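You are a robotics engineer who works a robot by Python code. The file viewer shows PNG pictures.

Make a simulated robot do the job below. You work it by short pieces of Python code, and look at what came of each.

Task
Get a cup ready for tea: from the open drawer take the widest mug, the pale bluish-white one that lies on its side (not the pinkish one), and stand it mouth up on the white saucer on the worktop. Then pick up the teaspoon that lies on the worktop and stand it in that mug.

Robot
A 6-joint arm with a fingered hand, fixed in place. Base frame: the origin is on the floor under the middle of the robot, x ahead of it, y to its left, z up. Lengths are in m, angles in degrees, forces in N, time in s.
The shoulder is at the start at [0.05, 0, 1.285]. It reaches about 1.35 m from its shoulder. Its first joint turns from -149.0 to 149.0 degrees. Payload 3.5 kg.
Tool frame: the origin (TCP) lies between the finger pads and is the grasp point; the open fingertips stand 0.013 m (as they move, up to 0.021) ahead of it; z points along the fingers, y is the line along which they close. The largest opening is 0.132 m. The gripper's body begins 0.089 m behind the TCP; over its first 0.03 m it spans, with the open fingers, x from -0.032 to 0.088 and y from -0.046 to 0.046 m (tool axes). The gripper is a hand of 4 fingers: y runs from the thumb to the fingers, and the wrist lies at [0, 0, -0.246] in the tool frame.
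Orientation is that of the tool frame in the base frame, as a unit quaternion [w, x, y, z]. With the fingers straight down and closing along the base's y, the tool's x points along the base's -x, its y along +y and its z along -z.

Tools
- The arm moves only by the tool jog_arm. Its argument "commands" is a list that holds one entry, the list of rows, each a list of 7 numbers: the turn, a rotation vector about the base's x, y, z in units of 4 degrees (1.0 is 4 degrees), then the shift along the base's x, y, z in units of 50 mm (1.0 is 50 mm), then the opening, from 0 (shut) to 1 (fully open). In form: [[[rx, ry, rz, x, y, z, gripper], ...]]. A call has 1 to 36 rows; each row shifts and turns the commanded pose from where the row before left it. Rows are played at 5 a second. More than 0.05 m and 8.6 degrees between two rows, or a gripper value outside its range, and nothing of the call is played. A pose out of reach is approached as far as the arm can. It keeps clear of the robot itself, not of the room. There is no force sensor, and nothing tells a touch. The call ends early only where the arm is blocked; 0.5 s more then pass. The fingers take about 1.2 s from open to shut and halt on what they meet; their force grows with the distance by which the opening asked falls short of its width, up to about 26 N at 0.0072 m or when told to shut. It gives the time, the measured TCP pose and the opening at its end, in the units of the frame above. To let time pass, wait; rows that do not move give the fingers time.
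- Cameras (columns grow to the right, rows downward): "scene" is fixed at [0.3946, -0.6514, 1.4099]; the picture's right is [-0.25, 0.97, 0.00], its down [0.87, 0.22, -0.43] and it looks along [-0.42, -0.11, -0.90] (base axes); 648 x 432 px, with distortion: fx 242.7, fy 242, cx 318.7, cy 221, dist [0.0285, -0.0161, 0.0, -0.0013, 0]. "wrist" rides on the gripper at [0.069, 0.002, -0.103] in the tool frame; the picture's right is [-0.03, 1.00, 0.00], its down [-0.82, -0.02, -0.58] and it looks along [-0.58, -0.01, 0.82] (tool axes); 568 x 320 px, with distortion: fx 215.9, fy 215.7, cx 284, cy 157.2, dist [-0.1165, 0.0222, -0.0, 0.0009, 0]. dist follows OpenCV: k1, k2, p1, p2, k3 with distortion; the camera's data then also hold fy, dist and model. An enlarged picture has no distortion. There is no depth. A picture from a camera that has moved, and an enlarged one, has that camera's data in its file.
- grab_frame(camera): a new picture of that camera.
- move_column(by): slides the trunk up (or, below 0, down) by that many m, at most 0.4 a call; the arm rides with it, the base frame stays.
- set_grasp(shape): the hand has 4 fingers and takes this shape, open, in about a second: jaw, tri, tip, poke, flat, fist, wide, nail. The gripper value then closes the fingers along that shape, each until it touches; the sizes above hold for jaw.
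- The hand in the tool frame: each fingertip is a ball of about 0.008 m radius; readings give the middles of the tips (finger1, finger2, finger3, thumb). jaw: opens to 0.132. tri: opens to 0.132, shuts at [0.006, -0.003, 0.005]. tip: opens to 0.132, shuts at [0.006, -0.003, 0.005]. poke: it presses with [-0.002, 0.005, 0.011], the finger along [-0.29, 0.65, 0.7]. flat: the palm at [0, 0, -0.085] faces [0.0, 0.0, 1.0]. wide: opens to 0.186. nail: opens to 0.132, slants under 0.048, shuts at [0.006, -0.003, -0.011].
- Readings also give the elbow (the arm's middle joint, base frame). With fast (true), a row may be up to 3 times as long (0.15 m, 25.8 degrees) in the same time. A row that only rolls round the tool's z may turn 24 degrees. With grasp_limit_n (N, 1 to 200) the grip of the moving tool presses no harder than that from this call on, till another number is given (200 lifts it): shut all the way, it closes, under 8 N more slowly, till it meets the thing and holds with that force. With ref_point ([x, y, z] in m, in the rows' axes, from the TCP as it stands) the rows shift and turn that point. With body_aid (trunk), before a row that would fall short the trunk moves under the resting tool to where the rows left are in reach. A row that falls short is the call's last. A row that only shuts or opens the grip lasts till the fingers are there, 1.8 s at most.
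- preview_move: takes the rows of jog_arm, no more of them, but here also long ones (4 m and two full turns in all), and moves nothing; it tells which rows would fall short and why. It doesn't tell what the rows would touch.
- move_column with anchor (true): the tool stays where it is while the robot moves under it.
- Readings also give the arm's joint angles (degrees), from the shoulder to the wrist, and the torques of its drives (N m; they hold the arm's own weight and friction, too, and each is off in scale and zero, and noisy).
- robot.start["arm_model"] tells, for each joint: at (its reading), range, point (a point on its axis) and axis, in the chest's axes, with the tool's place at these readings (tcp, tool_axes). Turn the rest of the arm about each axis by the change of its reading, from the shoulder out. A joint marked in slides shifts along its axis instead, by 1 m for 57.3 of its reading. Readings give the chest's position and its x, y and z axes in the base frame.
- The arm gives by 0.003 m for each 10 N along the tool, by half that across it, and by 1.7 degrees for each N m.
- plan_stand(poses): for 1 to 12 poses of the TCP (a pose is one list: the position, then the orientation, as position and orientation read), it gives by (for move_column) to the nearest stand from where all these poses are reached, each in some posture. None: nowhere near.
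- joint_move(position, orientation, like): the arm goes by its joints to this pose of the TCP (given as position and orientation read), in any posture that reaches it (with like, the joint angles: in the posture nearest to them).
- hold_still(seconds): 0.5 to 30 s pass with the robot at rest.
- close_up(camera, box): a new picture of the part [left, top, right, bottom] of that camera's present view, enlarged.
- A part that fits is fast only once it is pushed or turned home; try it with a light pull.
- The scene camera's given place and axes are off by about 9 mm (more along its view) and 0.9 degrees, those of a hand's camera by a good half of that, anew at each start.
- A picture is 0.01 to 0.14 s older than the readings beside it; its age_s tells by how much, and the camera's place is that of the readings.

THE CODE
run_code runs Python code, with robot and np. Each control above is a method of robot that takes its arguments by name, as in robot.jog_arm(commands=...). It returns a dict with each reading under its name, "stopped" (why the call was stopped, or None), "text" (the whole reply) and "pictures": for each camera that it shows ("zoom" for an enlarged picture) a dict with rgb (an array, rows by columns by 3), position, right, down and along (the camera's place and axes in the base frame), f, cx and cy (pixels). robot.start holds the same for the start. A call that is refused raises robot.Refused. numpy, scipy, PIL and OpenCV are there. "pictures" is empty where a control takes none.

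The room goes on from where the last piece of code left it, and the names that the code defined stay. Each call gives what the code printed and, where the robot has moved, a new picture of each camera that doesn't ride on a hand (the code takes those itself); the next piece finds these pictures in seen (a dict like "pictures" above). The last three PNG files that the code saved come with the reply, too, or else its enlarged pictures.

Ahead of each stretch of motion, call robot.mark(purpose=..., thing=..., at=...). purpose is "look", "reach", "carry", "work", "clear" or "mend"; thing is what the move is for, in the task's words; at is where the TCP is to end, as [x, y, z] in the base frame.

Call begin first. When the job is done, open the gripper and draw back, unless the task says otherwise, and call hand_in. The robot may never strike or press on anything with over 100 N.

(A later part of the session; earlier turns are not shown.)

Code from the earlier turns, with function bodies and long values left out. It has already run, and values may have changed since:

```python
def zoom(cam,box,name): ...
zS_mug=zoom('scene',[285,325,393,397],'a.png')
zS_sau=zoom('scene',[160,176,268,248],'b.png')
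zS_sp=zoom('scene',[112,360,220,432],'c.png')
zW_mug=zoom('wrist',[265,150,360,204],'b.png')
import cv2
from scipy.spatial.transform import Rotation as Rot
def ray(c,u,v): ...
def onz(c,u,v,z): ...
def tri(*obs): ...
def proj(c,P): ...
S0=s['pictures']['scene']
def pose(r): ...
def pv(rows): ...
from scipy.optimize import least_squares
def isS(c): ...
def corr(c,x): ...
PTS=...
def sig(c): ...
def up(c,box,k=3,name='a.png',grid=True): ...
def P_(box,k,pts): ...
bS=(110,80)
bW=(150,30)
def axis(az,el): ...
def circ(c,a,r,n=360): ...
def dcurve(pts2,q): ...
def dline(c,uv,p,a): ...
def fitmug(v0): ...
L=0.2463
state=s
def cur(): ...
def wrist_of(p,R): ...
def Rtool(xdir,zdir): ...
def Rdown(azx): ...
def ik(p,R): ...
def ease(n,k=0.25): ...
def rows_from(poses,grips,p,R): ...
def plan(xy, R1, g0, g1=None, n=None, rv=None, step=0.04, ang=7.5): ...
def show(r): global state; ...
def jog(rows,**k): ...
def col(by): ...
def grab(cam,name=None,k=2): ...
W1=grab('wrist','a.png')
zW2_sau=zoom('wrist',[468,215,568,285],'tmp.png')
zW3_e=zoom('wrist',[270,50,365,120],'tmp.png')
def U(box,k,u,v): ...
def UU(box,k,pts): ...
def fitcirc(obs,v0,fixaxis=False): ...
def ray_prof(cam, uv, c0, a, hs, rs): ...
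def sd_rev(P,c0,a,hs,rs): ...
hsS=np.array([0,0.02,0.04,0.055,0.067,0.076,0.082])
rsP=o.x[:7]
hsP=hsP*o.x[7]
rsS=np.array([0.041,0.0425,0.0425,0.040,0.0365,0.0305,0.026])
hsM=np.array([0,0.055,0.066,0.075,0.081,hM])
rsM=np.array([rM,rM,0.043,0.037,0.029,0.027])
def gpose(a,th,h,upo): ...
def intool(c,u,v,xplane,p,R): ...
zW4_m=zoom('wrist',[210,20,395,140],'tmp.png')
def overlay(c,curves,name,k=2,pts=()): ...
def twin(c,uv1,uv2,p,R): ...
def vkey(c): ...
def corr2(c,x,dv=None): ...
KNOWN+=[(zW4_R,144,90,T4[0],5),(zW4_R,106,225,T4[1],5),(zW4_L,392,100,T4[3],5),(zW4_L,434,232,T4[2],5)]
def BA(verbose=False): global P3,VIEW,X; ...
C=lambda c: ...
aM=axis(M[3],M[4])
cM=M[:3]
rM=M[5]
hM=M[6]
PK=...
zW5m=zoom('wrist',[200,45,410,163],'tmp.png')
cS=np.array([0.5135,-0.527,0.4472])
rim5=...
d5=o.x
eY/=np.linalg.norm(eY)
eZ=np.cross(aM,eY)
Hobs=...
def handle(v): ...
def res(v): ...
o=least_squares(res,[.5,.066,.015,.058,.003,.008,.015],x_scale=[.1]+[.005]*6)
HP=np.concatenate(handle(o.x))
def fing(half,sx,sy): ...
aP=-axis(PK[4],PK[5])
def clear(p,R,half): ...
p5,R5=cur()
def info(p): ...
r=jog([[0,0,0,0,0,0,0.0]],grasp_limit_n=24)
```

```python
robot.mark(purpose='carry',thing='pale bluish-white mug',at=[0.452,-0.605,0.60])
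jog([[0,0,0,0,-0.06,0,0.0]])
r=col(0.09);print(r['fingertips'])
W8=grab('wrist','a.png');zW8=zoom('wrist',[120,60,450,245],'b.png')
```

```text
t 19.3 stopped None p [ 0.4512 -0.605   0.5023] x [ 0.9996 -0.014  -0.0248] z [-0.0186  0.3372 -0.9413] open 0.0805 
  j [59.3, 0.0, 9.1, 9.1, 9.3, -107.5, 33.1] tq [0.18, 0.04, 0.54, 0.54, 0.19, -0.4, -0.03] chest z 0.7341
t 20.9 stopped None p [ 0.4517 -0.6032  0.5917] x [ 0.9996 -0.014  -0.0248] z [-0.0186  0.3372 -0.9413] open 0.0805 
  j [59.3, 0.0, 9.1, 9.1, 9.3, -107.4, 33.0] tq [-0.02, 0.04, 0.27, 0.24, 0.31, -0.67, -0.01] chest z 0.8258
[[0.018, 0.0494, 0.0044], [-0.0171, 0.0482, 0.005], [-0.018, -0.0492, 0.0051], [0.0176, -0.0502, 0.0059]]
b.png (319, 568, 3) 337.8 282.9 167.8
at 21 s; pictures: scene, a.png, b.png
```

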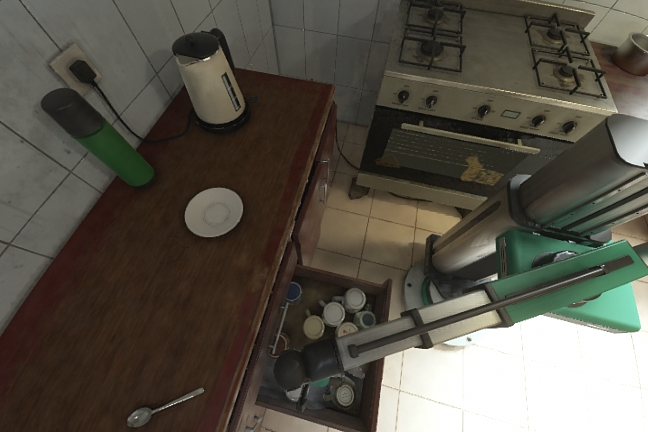

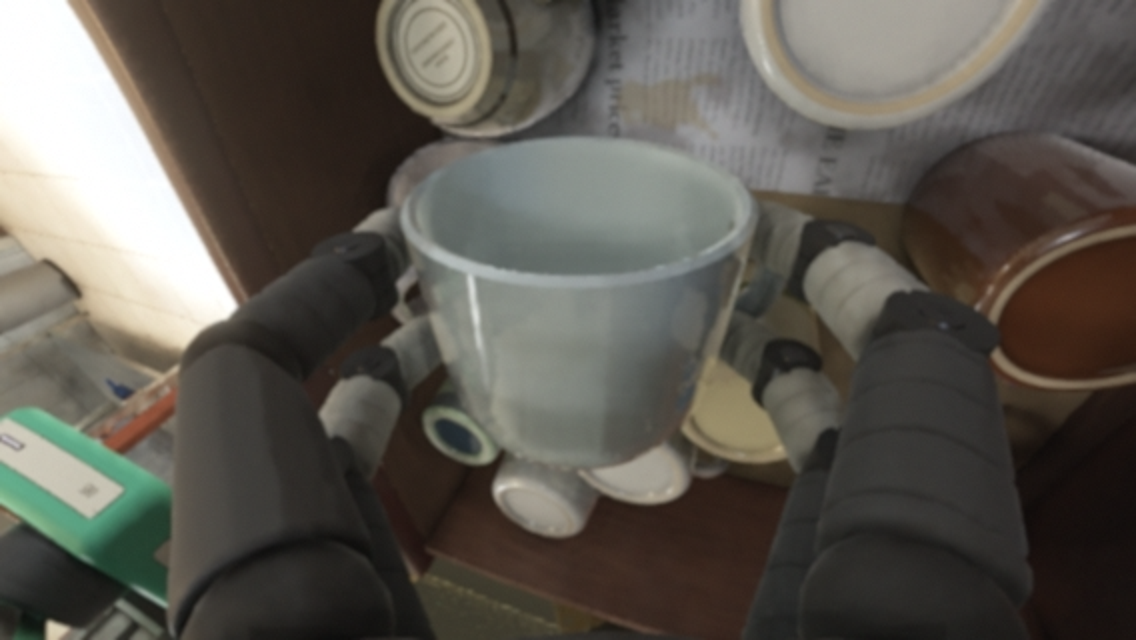

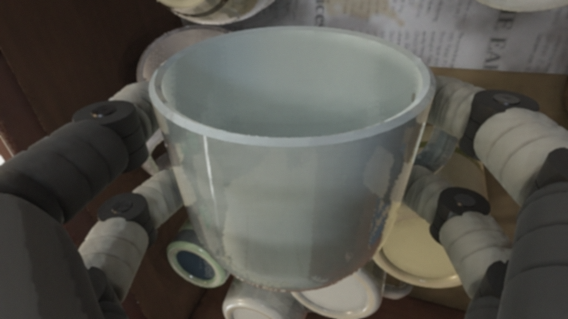

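```python
zW8m=zoom('wrist',[185,55,395,240],'tmp.png')
overlay(zW8m,[],'a.png',k=3)
zS_sau2=zoom('scene',[160,176,268,248],'b.png')
overlay(zW2_sau,[],'c.png')
zS8=robot.close_up(camera='scene',box=[285,325,393,397])['pictures']['zoom']
```

```text
tmp.png (319, 568, 3) 352.7 273.4 177.0
b.png (436, 648, 3) 1469.3 951.7 272.3
at 21 s; pictures: a.png, b.png, c.png
```

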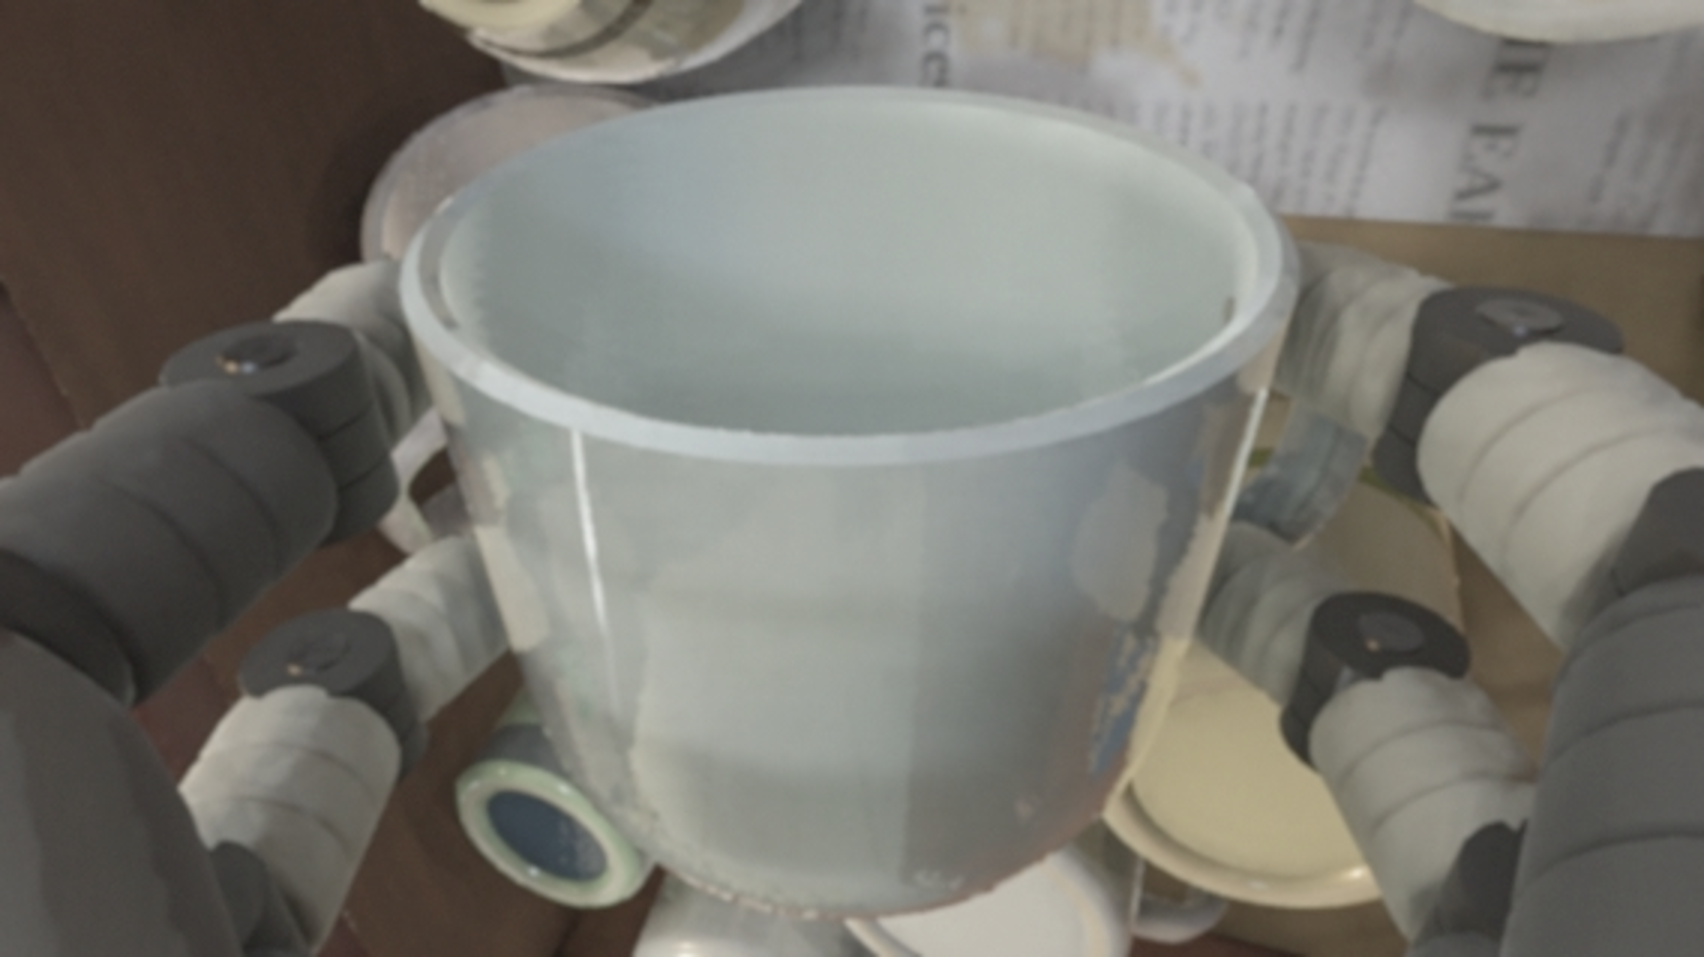

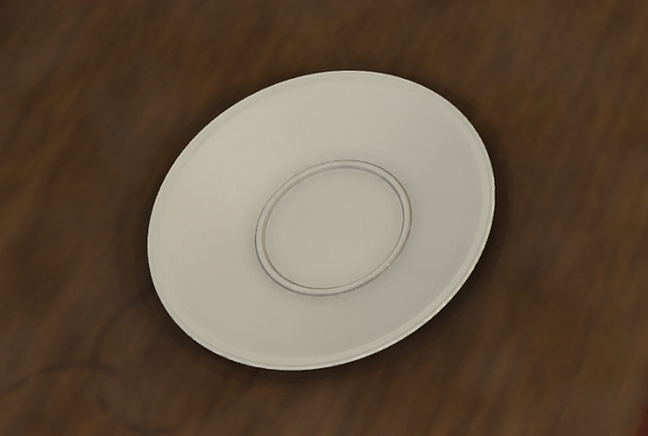

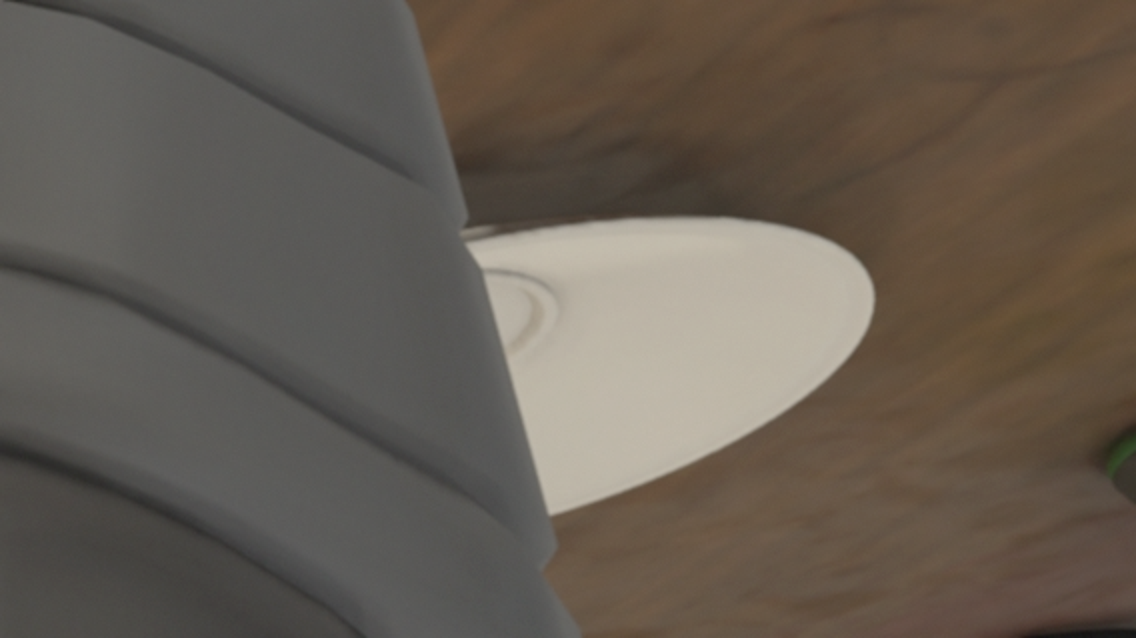

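```python
p8,R8=cur()
def inhand(cam,rim,side,p,R,v0=None):
    K=C(cam)
    def res(v):
        c=p+R.apply(v[:3]);a=R.apply(axis(v[3],v[4]));q=proj(K,circ(c,a,rM));sc=((c-K['position'])@K['along'])/K['f']
        return np.r_[[dcurve(q,np.array(u))*sc for u in rim],[dline(K,u,c,a)-rM for u in side]]*1000
    o=least_squares(res,[.028,0,.01,0,0] if v0 is None else v0,x_scale=[.001]*3+[.02]*2);print('in hand',o.x[:3],np.degrees(o.x[3:]),np.round(o.fun,1));return o.x
rim8=UU((0,0),3,[(401,280),(440,208),(560,138),(700,100),(850,87),(1000,96),(1150,138),(1255,195),(1298,265),(1250,355),(1130,422),(980,455),(830,465),(650,450),(500,403),(425,345)])
side8=UU((0,0),3,[(430,385),(470,520),(505,620),(1275,380),(1235,500),(1200,610)])
H=inhand(zW8m,rim8,side8,p8,R8)
print('expected',R8.inv().apply(cM+d5-np.array([0.4524,-0.6014,0.5014])),R8.inv().apply(aM))
sauS=[(148,245),(165,178),(220,112),(290,78),(350,70),(420,85),(475,132),(494,190),(478,252),(430,315),(360,356),(290,369),(220,354),(168,308)]
sauW2=UU((0,0),2,[(500,232),(600,221),(700,216),(800,230),(860,262),(875,300),(850,355),(780,414),(680,467),(560,512)])
sauW1=UU((0,0),2,[(79,432),(90,411),(120,404),(160,409),(185,417),(88,458),(125,489),(178,513)])
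SA=fitcirc([(zS_sau,sauS),(zW2_sau,sauW2),(W1,sauW1)],[0.165,-0.99,0.85,0.072],True)
ringS=[(255,238),(268,202),(305,170),(345,160),(390,173),(411,212),(398,255),(360,286),(318,295),(275,281)]
SB=fitcirc([(zS_sau,ringS),(zW2_sau,UU((0,0),2,[(490,269),(535,280),(560,308),(545,340),(515,360)]))],[0.165,-0.99,0.84,0.033],True)
SA2=fitcirc([(zS_sau,sauS),(zW2_sau,sauW2)],SA,True);SA3=fitcirc([(zS_sau,sauS),(W1,sauW1)],SA,True)
```

```text
in hand [0.0292 0.0014 0.0072] [-0.0899 -4.0222] [ 0.2  0.   0.1  0.1  0.1  0.1  0.5  0.2  0.2  0.1  0.1  0.2  0.2  0.   0.3  0.2 -0.   0.  -0.6  0.6  0.  -0.4]
expected [ 0.0282 -0.0001  0.0081] [ 0.9978 -0.0027 -0.0665]
[ 0.1604 -0.9939  0.8505  0.0755] [] rms 1.501914990306831
[ 0.1627 -0.9919  0.8387  0.0342] [] rms 0.330792046005272
[ 0.1622 -0.9927  0.8513  0.0746] [] rms 0.9429875183283778
[ 0.1607 -0.9945  0.8499  0.0755] [] rms 1.563589131814028
at 21 s; pictures: none, as the robot has not moved
```

```python
print('bottle',onz(C(S0),138,175,0.832),'kettle',onz(C(S0),222,115,0.84),'edge',[onz(C(S0),*uv,0.832) for uv in[(333,86),(290,240),(228,425)]])
def fk(j):
    az=-np.radians(j[0]);er=np.array([np.cos(az),np.sin(az),0]);et=np.array([-np.sin(az),np.cos(az),0])
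    Rr=Rot.from_rotvec(er*np.radians(j[2]));t2=Rr.apply(et);z=Rot.from_rotvec(-t2*np.radians(j[3])).apply(er)
    x=Rot.from_rotvec(z*np.radians(j[4])).apply(t2);R=Rtool(x,z)
    return np.array([0.0514,0,j[5]])+er*j[1]+L*z,R
print(fk(ik(p8,R8))[0],p8,np.degrees((fk(ik(p8,R8))[1]*R8.inv()).magnitude()))
aH=axis(H[3],H[4]);footH=H[:3]-aH*hM
def Rplace(psi):
    A=Rtool(aH,[0,0,1]);f=np.array([np.cos(np.radians(psi)),np.sin(np.radians(psi)),0])
    zt=np.array([0,0,1.])-aH*aH[2];zt/=np.linalg.norm(zt)
    return Rtool([0,0,1],f)*Rtool(aH,zt).inv()
sau=np.array([0.1622,-0.9925,0.838])
RP=Rplace(-63);pP=sau-RP.apply(footH);print(pP,ik(pP,RP),RP.apply(aH))
WZ=1.01
body=np.concatenate([circ(H[:3]-aH*h,aH,r,24) for h,r in zip(hsM,rsM)]+[np.array([[0.01,0.075,0.022],[-0.03,0.07,0.022]]),np.array([[x,y,z] for x in(-.035,.035) for y in(-.075,.075) for z in(-.05,.013)]),np.array([[x,y,z] for x in(-.035,.088) for y in(-.046,.046) for z in(-.089,-.138)])])
def sm(t,a,b): u=np.clip((t-a)/(b-a),0,1);return u*u*(3-2*u)
def carry(p,R,n=34):
    j0=ik(p,R);j1=ik(pP,RP);wz=j0[5];ps=[]
    for t in np.arange(1,n+1)/n:
        w=np.r_[0,0,sm(t,0,.95),sm(t,0,.68),sm(t,0,.95)]
        j=j0[:5]+(j1[:5]-j0[:5])*w
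        u=sm(t,0.03,1);c=np.array([0.33,-0.62]);xy=(1-u)**2*p[:2]+2*u*(1-u)*c+u*u*pP[:2]
        o=least_squares(lambda v:fk(np.r_[v,j[2:],wz])[0][:2]-xy,j[:2] if not ps else last);last=o.x
        ps.append(fk(np.r_[o.x,j[2:],wz]))
    return ps
pl=p8+[0,0,WZ-wrist_of(p8,R8)[2]]
ps=carry(pl,R8);rows=rows_from(ps,[0]*len(ps),pl,R8)
for (q,Q),rw in list(zip(ps,rows))[1::2]:
    B=q+Q.apply(body);dy=np.maximum(B[:,1]+0.75,0);dz=np.maximum(B[:,2]-0.835,0)
    print(q,ik(q,Q)[:5],'clear %.3f'%np.hypot(dy,dz).min(),'row %.1f deg %.3f'%(np.linalg.norm(rw[:3])*4,np.linalg.norm(rw[3:6])*.05))
```

```text
bottle [ 0.1021 -1.2665  0.832 ] kettle [-0.1844 -1.1306  0.84  ] edge [array([-0.4412, -0.809 ,  0.832 ]), array([ 0.1829, -0.7775,  0.832 ]), array([ 0.5738, -0.7754,  0.832 ])]
[ 0.4518 -0.6034  0.5922] [ 0.4517 -0.6032  0.5917] 0.00013874447961556997
[ 0.1593 -0.9836  0.8934] [ 90.27    0.765  81.275 -27.543   7.839   0.911] [0. 0. 1.]
[ 0.4511 -0.6033  0.7767] [  59.79     0.789   10.163 -105.759   32.75 ] clear 0.059 row 1.5 deg 0.001
[ 0.4461 -0.6042  0.774 ] [  60.971    0.767   12.405 -101.101   31.965] clear 0.059 row 3.1 deg 0.003
[ 0.4365 -0.6066  0.7737] [ 62.959   0.733  15.892 -94.098  30.743] clear 0.058 row 4.5 deg 0.006
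[ 0.423  -0.6117  0.7799] [ 65.598   0.691  20.418 -85.368  29.158] clear 0.057 row 5.5 deg 0.009
[ 0.4058 -0.6208  0.7952] [ 68.625   0.646  25.779 -75.534  27.28 ] clear 0.049 row 6.2 deg 0.014
[ 0.3855 -0.6351  0.8199] [ 71.7     0.605  31.77  -65.216  25.181] clear 0.035 row 6.5 deg 0.019
[ 0.3625 -0.6555  0.8513] [ 74.511   0.574  38.186 -55.034  22.934] clear 0.027 row 6.4 deg 0.023
[ 0.3376 -0.6823  0.8852] [ 76.9     0.557  44.822 -45.61   20.609] clear 0.024 row 5.9 deg 0.025
[ 0.3112 -0.7153  0.9165] [ 78.917   0.557  51.473 -37.564  18.279] clear 0.023 row 5.2 deg 0.027
[ 0.2843 -0.7538  0.9416] [ 80.781   0.571  57.935 -31.516  16.015] clear 0.044 row 4.2 deg 0.027
[ 0.2576 -0.7962  0.9592] [ 82.762   0.599  64.003 -28.087  13.89 ] clear 0.063 row 3.1 deg 0.026
[ 0.2321 -0.8404  0.9701] [ 84.994   0.635  69.471 -27.543  11.974] clear 0.076 row 2.1 deg 0.026
[ 0.2088 -0.8836  0.9789] [ 86.913   0.672  74.136 -27.543  10.34 ] clear 0.086 row 1.8 deg 0.024
[ 0.1887 -0.9228  0.9859] [ 88.387   0.708  77.791 -27.543   9.059] clear 0.094 row 1.3 deg 0.021
[ 0.1731 -0.9547  0.9907] [ 89.433   0.737  80.233 -27.543   8.204] clear 0.100 row 0.9 deg 0.017
[ 0.1629 -0.9759  0.9927] [ 90.06    0.757  81.257 -27.543   7.845] clear 0.102 row 0.3 deg 0.010
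[ 0.1593 -0.9836  0.9927] [ 90.27    0.765  81.275 -27.543   7.839] clear 0.102 row 0.1 deg 0.002
at 21 s; pictures: none, as the robot has not moved
```

```python
robot.mark(purpose='carry',thing='pale bluish-white mug',at=[float(v) for v in pP])
col(1.02-wrist_of(p8,R8)[2])
p,R=cur();ps=carry(p,R,32);rows=rows_from(ps,[0]*len(ps),p,R)
t=robot.preview_move(commands=[rows])['text'];print(t)
if t.startswith('every row'):
    r=jog(rows);print(r['fingertips'])
W9=grab('wrist','a.png');zS9=zoom('scene',[130,140,310,260],'b.png');zS9d=zoom('scene',[285,325,393,397],'c.png')
```

```text
t 23.6 stopped None p [ 0.4517 -0.6044  0.7893] x [ 0.9996 -0.014  -0.0248] z [-0.0186  0.3372 -0.9413] open 0.0805 
  j [59.3, 0.0, 9.1, 9.1, 9.3, -107.4, 33.0] tq [0.02, 0.04, 0.22, 0.18, 0.32, -0.67, 0.0] chest z 1.0199
every row is in reach
fingertips at the last pose, as now bent (base frame): [[0.119, -1.011, 1.02], [0.119, -1.008, 0.984], [0.205, -0.964, 0.984], [0.207, -0.966, 1.02]]
t 30.6 stopped None p [ 0.1607 -0.9844  1.0017] x [ 0.0319 -0.0643  0.9974] z [ 0.4522 -0.889  -0.0717] open 0.0806 
  j [90.1, 0.0, 8.2, 8.1, 81.0, -27.4, 8.0] tq [-0.28, 0.02, -0.18, -0.3, 0.81, 0.31, -0.01] chest z 1.0189
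[[0.018, 0.0494, 0.0044], [-0.0171, 0.0482, 0.005], [-0.018, -0.0492, 0.0051], [0.0176, -0.0502, 0.0059]]
b.png (436, 648, 3) 881.6 677.5 294.2
c.png (436, 648, 3) 1464.6 201.7 -622.0
at 31 s; pictures: scene, a.png, b.png, c.png
```

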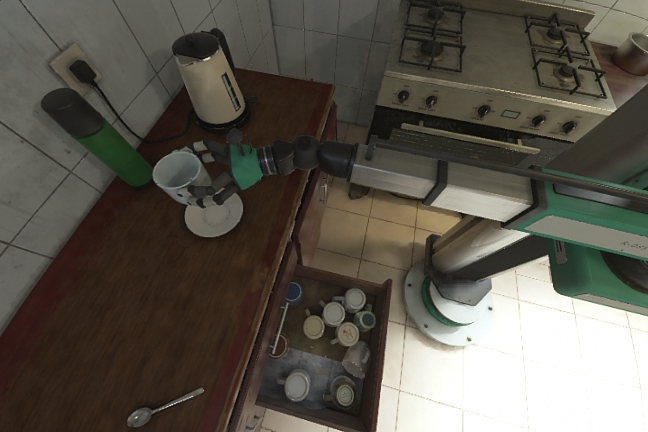

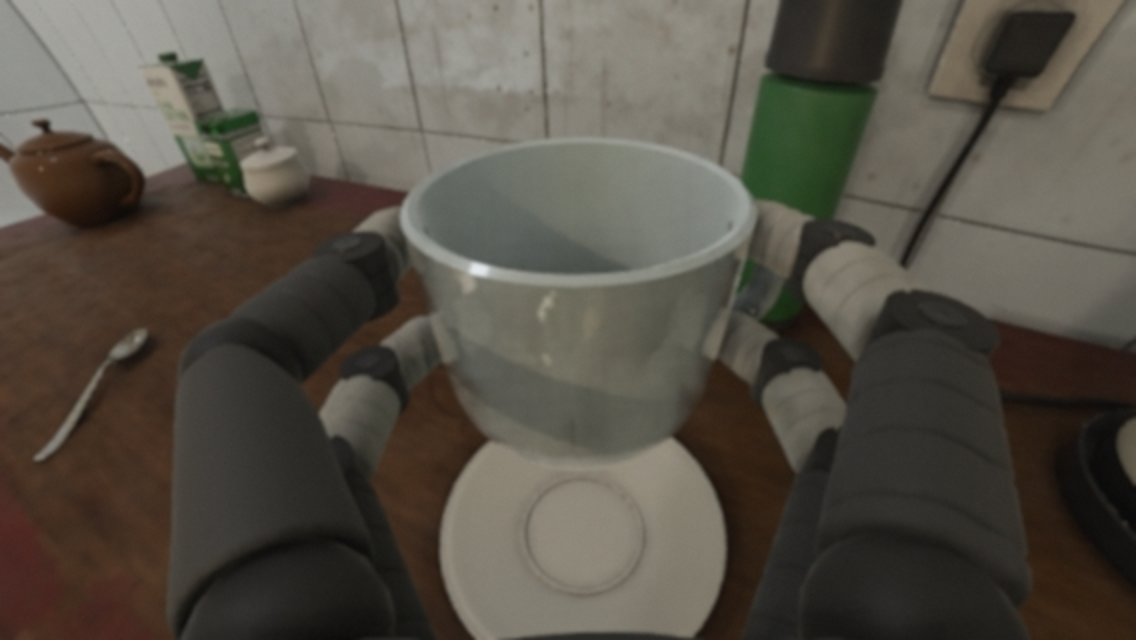

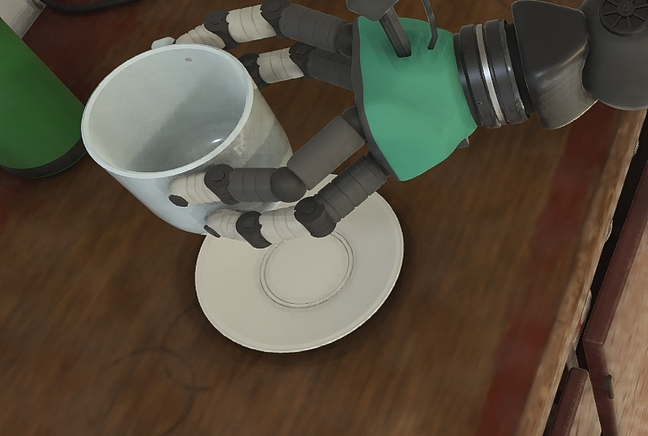

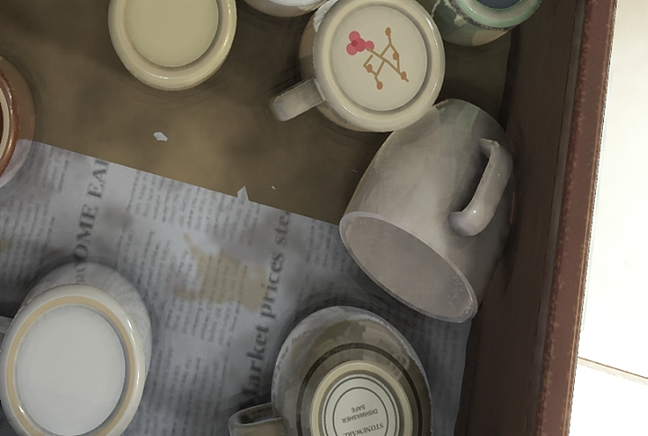

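```python
p9,R9=cur()
zW9s=zoom('wrist',[205,205,380,320],'tmp.png');zW9m=zoom('wrist',[185,55,395,240],'tmp.png');zW9sp=zoom('wrist',[0,150,110,240],'tmp.png')
overlay(zW9s,[(circ(SA2[:3],np.array([0,0,1.]),SA2[3]),'red'),(circ(SB[:3],np.array([0,0,1.]),SB[3]),'red')],'a.png')
overlay(zS9,[(circ(p9+R9.apply(H[:3]),R9.apply(aH),rM),'red')],'b.png')
overlay(zW9sp,[],'c.png')
a_=cv2.cvtColor(zW8m['rgb'],cv2.COLOR_RGB2GRAY);b_=cv2.cvtColor(zW9m['rgb'],cv2.COLOR_RGB2GRAY)
for u in(200,280,360): print([int(np.argmax(np.abs(np.diff(cv2.GaussianBlur(i,(5,5),1)[lo:hi,u].astype(float))))+lo) for i in(a_,b_) for lo,hi in((20,45),(135,152))])
```

```text
tmp.png (319, 568, 3) 528.3 261.0 -117.9
tmp.png (319, 568, 3) 352.7 273.4 177.0
tmp.png (319, 568, 3) 646.1 1038.3 25.3
[26, 135, 29, 144]
[28, 144, 33, 143]
[36, 144, 37, 143]
at 31 s; pictures: a.png, b.png, c.png
```

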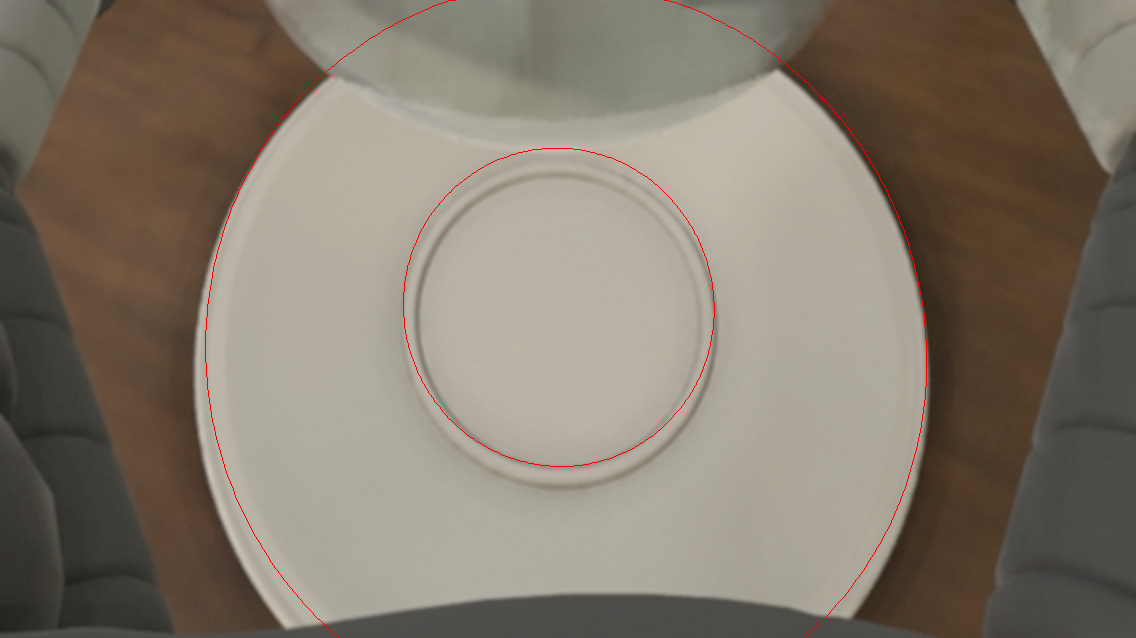

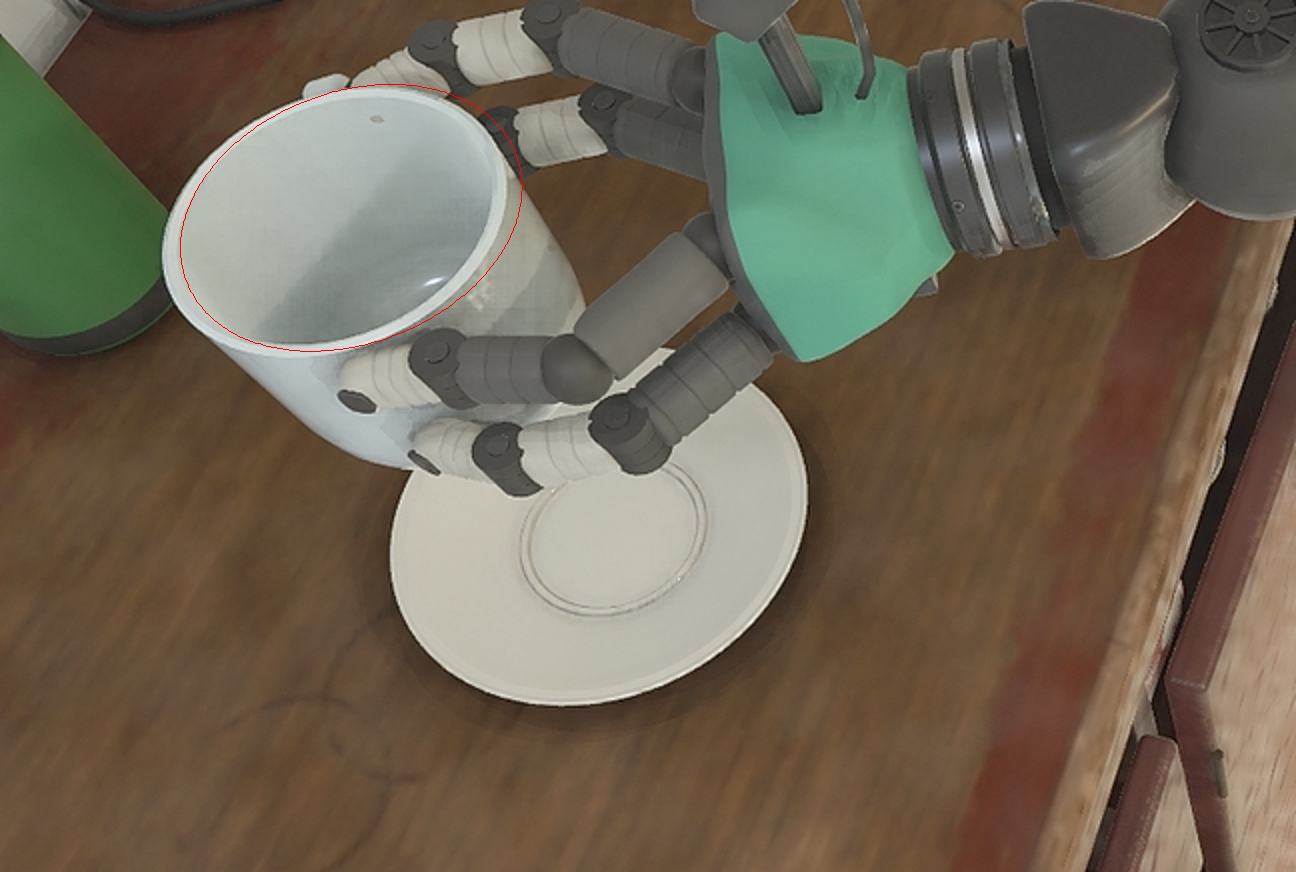

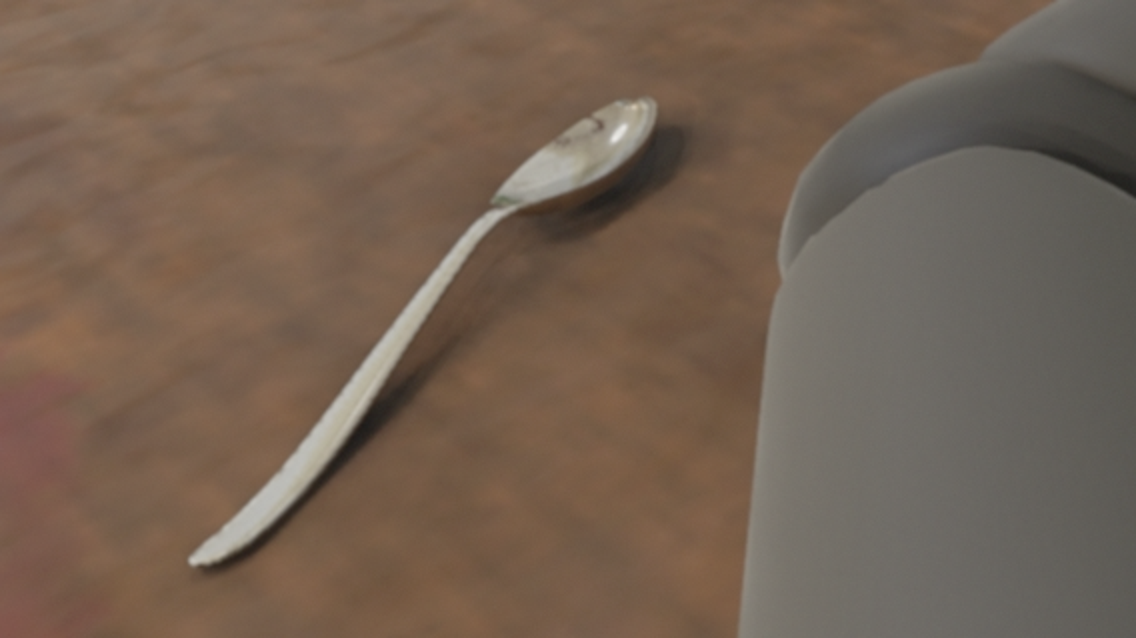

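```python
def cen(cam,pts,c0,r,a=np.array([0,0,1.])):
    K=C(cam)
    o=least_squares(lambda v:[dcurve(proj(K,circ(v,a,r)),np.array(p)) for p in pts],c0,x_scale=.001)
    print('cen',o.x,np.round(np.sqrt(np.mean(o.fun**2)),2));return (cam,*proj(K,o.x)[0])
sauW9=UU((0,0),2,[(330,78),(260,155),(212,260),(194,385),(212,500),(283,624),(782,72),(850,150),(905,255),(929,385),(912,500),(855,615)])
ringW9=UU((0,0),2,[(560,172),(470,205),(417,310),(450,425),(562,470),(668,420),(702,315),(650,208)])
ringSi=[(263,237),(275,204),(308,176),(344,167),(385,179),(404,213),(392,252),(357,281),(319,289),(281,276)]
rimS9=UU((0,0),2,[(163,250),(185,185),(260,118),(370,88),(460,108),(508,180),(485,260),(400,332),(290,357),(200,328)])
c9=p9+R9.apply(H[:3]);a9=R9.apply(aH);print(c9,a9)
PTS['sau']=[cen(zS_sau,sauS,SA2[:3],.075),cen(zW9s,sauW9,SA2[:3],.075),cen(zW2_sau,sauW2,SA2[:3],.075)]
PTS['ring']=[cen(zS_sau,ringSi,SB[:3],.031),cen(zW9s,ringW9,SB[:3],.031)]
PTS['rim9']=[cen(zS9,rimS9,c9,rM,a9),(zW9m,*proj(C(zW9m),c9)[0])]
KNOWN.append((*PTS['rim9'][0],c9,2.0))
PTS['sp_end']+=[(zW9sp,*U((0,0),2,192,563))];PTS['sp_neck']+=[(zW9sp,*U((0,0),2,503,209))]
PTS['sp_tip']=[(zS_sp,94,385),(zW9sp,*U((0,0),2,648,99))]
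BA(True)
```

```text
[ 0.1636 -0.9933  1.0303] [ 0.0014 -0.0011  1.    ]
cen [ 0.1604 -0.9956  0.8466] 1.01
cen [ 0.1614 -0.9886  0.8507] 0.74
cen [ 0.1781 -0.9704  0.8599] 0.48
cen [ 0.1621 -0.9931  0.8363] 0.22
cen [ 0.1607 -0.9876  0.8408] 0.93
cen [ 0.1679 -0.9938  1.0337] 0.14
cost 37.256263341471936 scene [ 0.0012 -0.016  -0.0082] [ 0.0695  0.4467 -0.5475] wrist [-0.0044  0.0013  0.0003] [-0.0553  0.2135 -0.1733]
(np.float64(-0.1051), np.float64(-0.6933), np.float64(1.0187)) [-0.0038 -0.084   0.0035] [-0.0407 -0.0043 -0.0225]
(np.float64(-0.1051), np.float64(-0.6918), np.float64(1.1392)) [-0.1119  0.1479 -0.0576] [-0.054  -0.0093 -0.3676]
(np.float64(0.1129), np.float64(-0.8983), np.float64(1.078)) [ 0.1761 -0.5605 -0.0494] [-0.1289  0.0202 -0.1252]
(np.float64(0.5217), np.float64(-0.6422), np.float64(0.7328)) [0.259  0.5806 1.5411] [ 0.0641 -0.1382  0.1992]
(np.float64(0.5393), np.float64(-0.6231), np.float64(1.0191)) [ 0.1003 -0.1434  0.0529] [-0.0581  0.0316  0.0293]
(np.float64(0.5393), np.float64(-0.6221), np.float64(0.726)) [-1.3356 -0.1143 -0.4438] [ 0.0268  0.1431 -0.0147]
flower [ 0.3429 -0.5661  0.5351] [[0.2, 0.2], [0.6, -0.5], [-0.1, 0.3], [-0.0, 0.0], [-0.2, 0.4], [1.2, -0.8]]
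stone [ 0.5124 -0.5263  0.5285] [[-0.2, -0.5], [-1.0, -1.7], [0.3, -0.1], [0.4, -0.1], [0.3, -0.2], [-4.1, -0.0]]
cream [ 0.3554 -0.6681  0.5313] [[-1.3, 0.6], [-0.3, -0.2], [-0.4, 0.2], [0.1, -0.1], [-0.5, -0.4]]
wnear [ 0.5282 -0.6733  0.5375] [[-1.7, 2.0], [0.9, -1.2], [-0.0, 0.5], [0.1, 0.2]]
wmid [ 0.2966 -0.6119  0.5371] [[0.7, -0.2], [-0.4, 0.7], [-0.1, -0.3], [0.3, 0.8]]
wfar [ 0.2308 -0.5517  0.549 ] [[0.6, 2.2], [0.0, -0.4], [0.3, 0.1]]
green [ 0.2874 -0.4975  0.5446] [[0.3, -0.3], [0.2, 0.4], [0.2, -0.1]]
dcorner [ 0.1479 -0.45    0.5993] [[-1.4, 0.1], [0.7, -0.0]]
sp_end [ 0.5298 -0.8436  0.8352] [[1.7, 0.1], [0.1, 0.4], [0.1, -0.3]]
sp_neck [ 0.5844 -0.9184  0.8444] [[1.5, 0.5], [-0.7, -0.2], [0.0, -0.4]]
sp_tip [ 0.6154 -0.9578  0.8378] [[-2.0, -0.5], [-0.2, 0.9]]
t1 [-0.0983 -0.4992 -0.0002] [[-0.2, -0.2], [0.2, 0.1]]
t3 [ 0.2031 -0.1996 -0.0004] [[-0.0, -0.4], [0.1, 0.3]]
b1 [-0.0022 -0.2133  0.0444] [[0.6, -0.1], [-0.3, 0.0]]
b2 [ 0.1859 -0.1093  0.0464] [[0.5, -0.1], [-0.3, 0.0]]
b3 [0.1921 0.1033 0.0507] [[0.2, -0.1], [-0.1, 0.0]]
chip [ 0.4175 -0.6585  0.4485] [[-0.5, -0.1], [-1.0, -0.0], [-0.2, -0.5], [0.5, 0.3]]
fl2 [ 0.3325 -0.5494  0.5355] [[-1.3, -1.3], [0.1, 0.1], [0.5, 0.1], [-0.6, -0.5]]
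sau [ 0.1609 -0.9891  0.8523] [[1.7, 0.4], [0.1, -0.1], [0.2, -0.0]]
ring [ 0.1611 -0.9899  0.8379] [[0.2, 0.0], [0.0, -0.0]]
rim9 [ 0.1638 -0.9937  1.0304] [[-0.1, -0.2], [-0.0, 0.0]]
[ 0.5 -0.4] [-3.5 -1.8] [ 4.6 13.2] [-3.1  5. ] [ 4.6 12.8] [2.7 5.4] [ 2.3 -0.1] [ 3.2 -6. ] [-3.2 -1.4] [-4.1 -5. ] [ 0.8 -0.3]
at 31 s; pictures: none, as the robot has not moved
```

```python
robot.mark(purpose='carry',thing='pale bluish-white mug',at=[0.158,-0.980,0.893])
jog([[0,0,0,-0.0028/.05,0.0042/.05,0,0]])
col(-0.100)
p10,R10=cur();print('foot',p10+R10.apply(footH))
W10=grab('wrist','a.png');zS10=zoom('scene',[160,165,280,245],'b.png');zW10=zoom('wrist',[170,130,400,290],'tmp.png')
ez=np.array([0,0,1.])
overlay(zW10,[(circ(P3['sau'],ez,.075),'red'),(circ(P3['ring'],ez,.031),'red'),(circ(p10+R10.apply(footH),ez,.027),'lime')],'c.png')
```

```text
t 31.3 stopped None p [ 0.1578 -0.9798  1.0027] x [ 0.0336 -0.067   0.9972] z [ 0.4532 -0.8883 -0.0749] open 0.0806 
  j [90.3, 0.0, 8.1, 8.0, 80.7, -27.6, 8.3] tq [0.07, 0.03, 0.08, 0.12, 0.84, 0.23, -0.03] chest z 1.0221
t 32.9 stopped None p [ 0.1574 -0.9792  0.9028] x [ 0.031  -0.0604  0.9977] z [ 0.4545 -0.8882 -0.0679] open 0.0806 
  j [90.3, 0.0, 8.0, 8.0, 81.5, -27.6, 7.5] tq [-0.01, 0.05, 0.02, 0.02, 0.75, 0.25, 0.03] chest z 0.9199
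foot [ 0.1603 -0.9882  0.8474]
b.png (436, 648, 3) 1322.9 856.4 305.2
tmp.png (319, 568, 3) 399.5 282.4 52.2
at 33 s; pictures: scene, b.png, tmp.png, c.png
```

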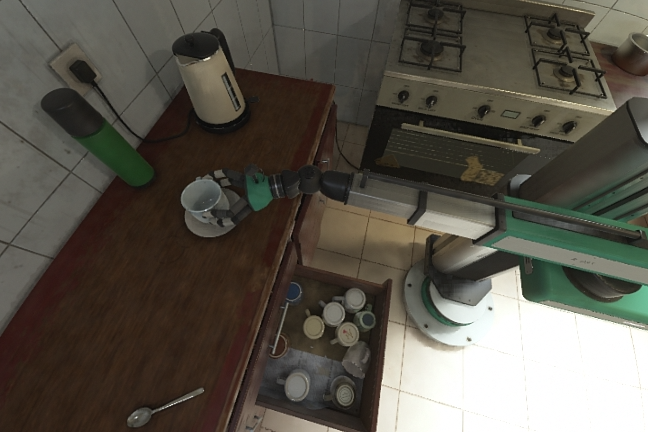

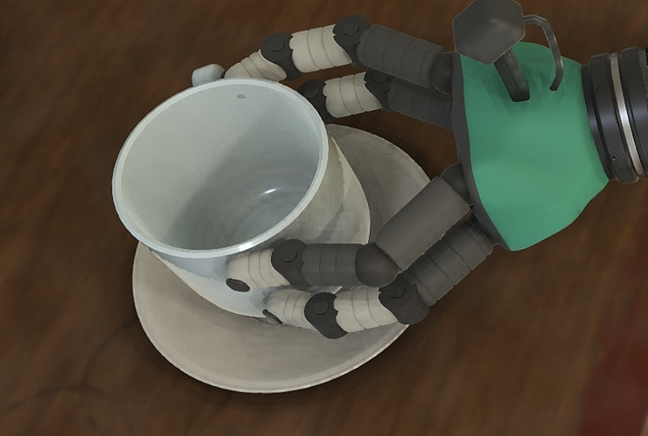

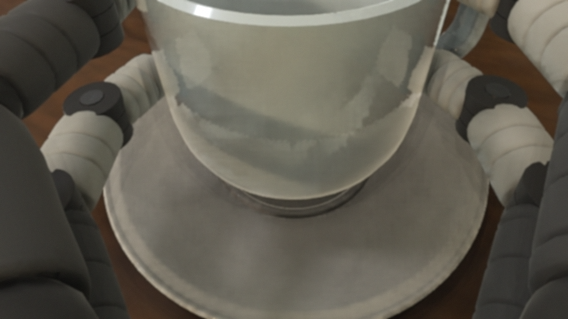

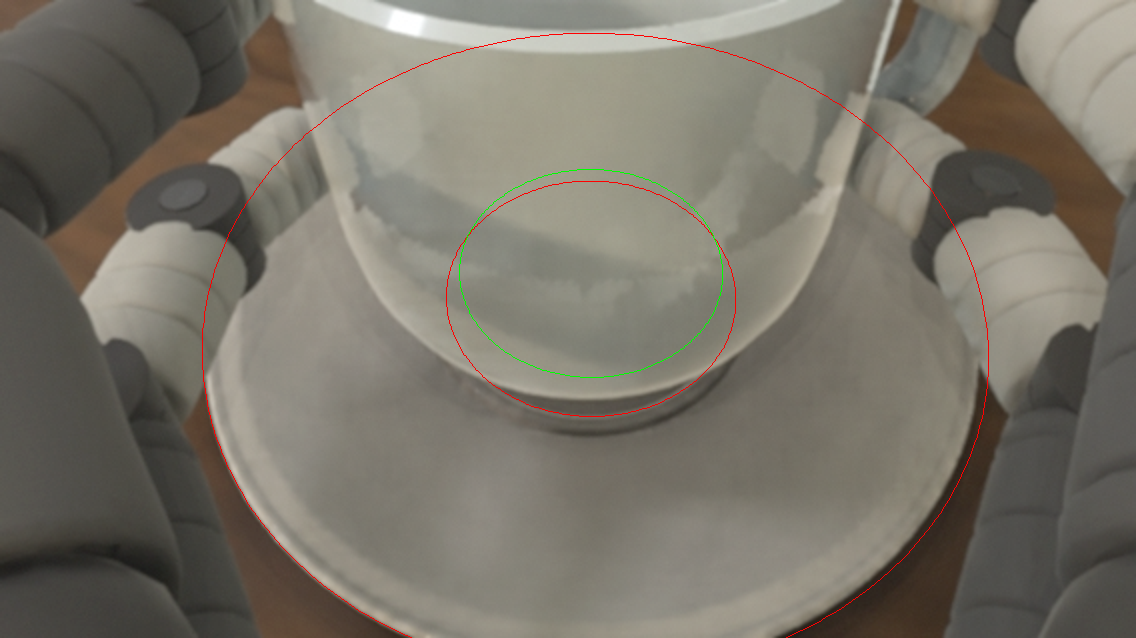

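```python
col(-0.011)
p,R=cur();print('foot',p+R.apply(footH),state['fingertips'])
zS11=zoom('scene',[160,165,280,245],'b.png');zW11=zoom('wrist',[170,130,400,290],'c.png')
```

```text
t 33.6 stopped None p [ 0.1575 -0.9785  0.8927] x [ 0.0309 -0.0604  0.9977] z [ 0.4523 -0.8893 -0.0679] open 0.0806 
  j [90.3, 0.0, 8.0, 8.0, 81.6, -27.6, 7.4] tq [0.19, 0.05, 0.31, -0.07, 0.78, 0.22, -0.05] chest z 0.9096
foot [ 0.1603 -0.9876  0.8373] [[0.018, 0.0494, 0.0044], [-0.0171, 0.0482, 0.005], [-0.018, -0.0492, 0.0051], [0.0176, -0.0502, 0.0059]]
b.png (436, 648, 3) 1322.9 856.4 305.2
c.png (319, 568, 3) 399.5 282.4 52.2
at 34 s; pictures: scene, b.png, c.png
```

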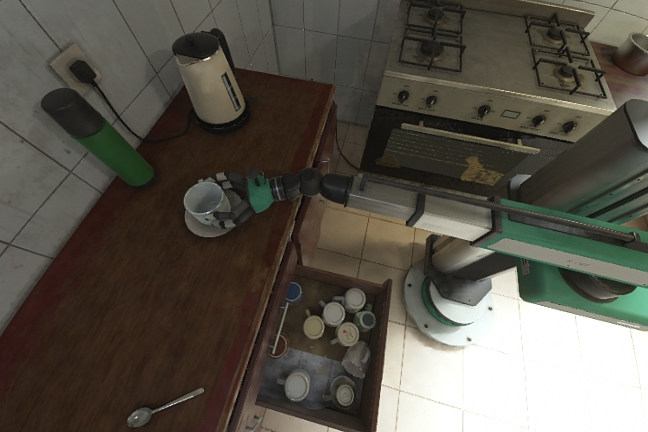

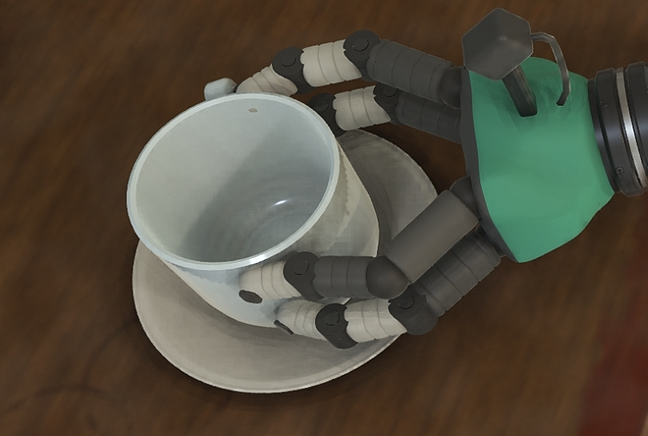

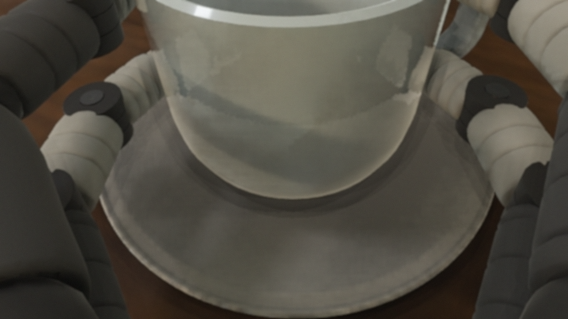

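```python
col(-0.0025)
p,R=cur();print('foot',p+R.apply(footH),state['fingertips'])
zS12=zoom('scene',[160,165,280,245],'b.png');zW12=zoom('wrist',[170,130,400,290],'c.png')
```

```text
t 34.2 stopped None p [ 0.1574 -0.9776  0.8913] x [ 0.03   -0.0565  0.998 ] z [ 0.4524 -0.8895 -0.064 ] open 0.0806 
  j [90.3, 0.0, 8.0, 8.0, 82.0, -27.5, 7.2] tq [0.01, 0.0, -0.18, 0.02, 0.0, -0.04, -0.04] chest z 0.9075
foot [ 0.1603 -0.9869  0.8359] [[0.018, 0.0494, 0.0044], [-0.0171, 0.0482, 0.005], [-0.018, -0.0492, 0.0051], [0.0182, -0.0502, 0.0049]]
b.png (436, 648, 3) 1322.9 856.4 305.2
c.png (319, 568, 3) 399.5 282.4 52.2
at 34 s; pictures: scene, b.png, c.png
```

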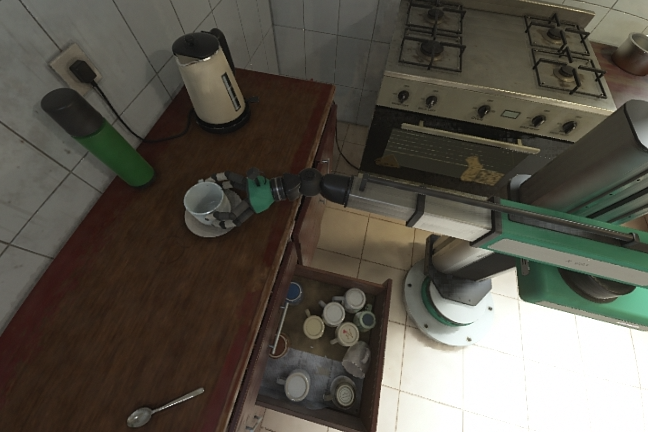

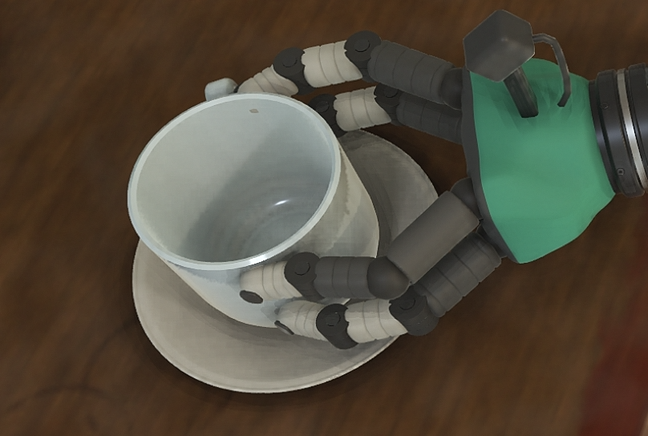

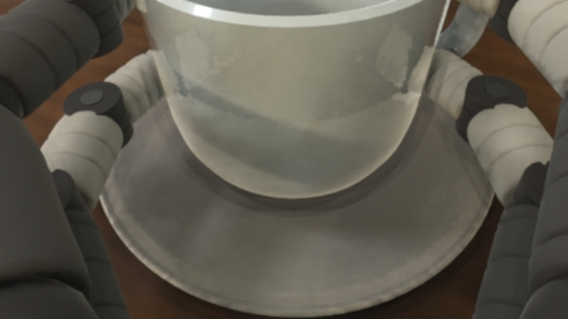

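```python
p,R=cur();back=-R.apply([0,0,1]);back[2]=0;back/=np.linalg.norm(back)
robot.mark(purpose='clear',thing='pale bluish-white mug',at=[float(v) for v in p+back*0.045+[0,0,0.25]])
rows=[[0,0,0,0,0,0,0.80],[0,0,0,0,0,0,0.80]]+[[0,0,0,back[0]*d/.05,back[1]*d/.05,0,0.80] for d in(.004,.009,.012,.012,.008)]
r=jog(rows);print(r['fingertips'])
W13=grab('wrist','a.png');zS13=zoom('scene',[160,165,280,245],'b.png')
```

```text
t 37.1 stopped None p [ 0.14   -0.9387  0.8887] x [ 0.0326 -0.0631  0.9975] z [ 0.4533 -0.8885 -0.071 ] open 0.1034 
  j [91.8, 0.0, 6.9, 6.9, 81.7, -29.0, 7.3] tq [0.55, 0.06, 0.18, 0.15, 0.49, 0.05, 0.03] chest z 0.9074
[[0.0179, 0.0602, 0.0057], [-0.018, 0.0598, 0.0058], [-0.0174, -0.0603, 0.0056], [0.0188, -0.0607, 0.0055]]
b.png (436, 648, 3) 1322.9 856.4 305.2
at 37 s; pictures: scene, a.png, b.png
```

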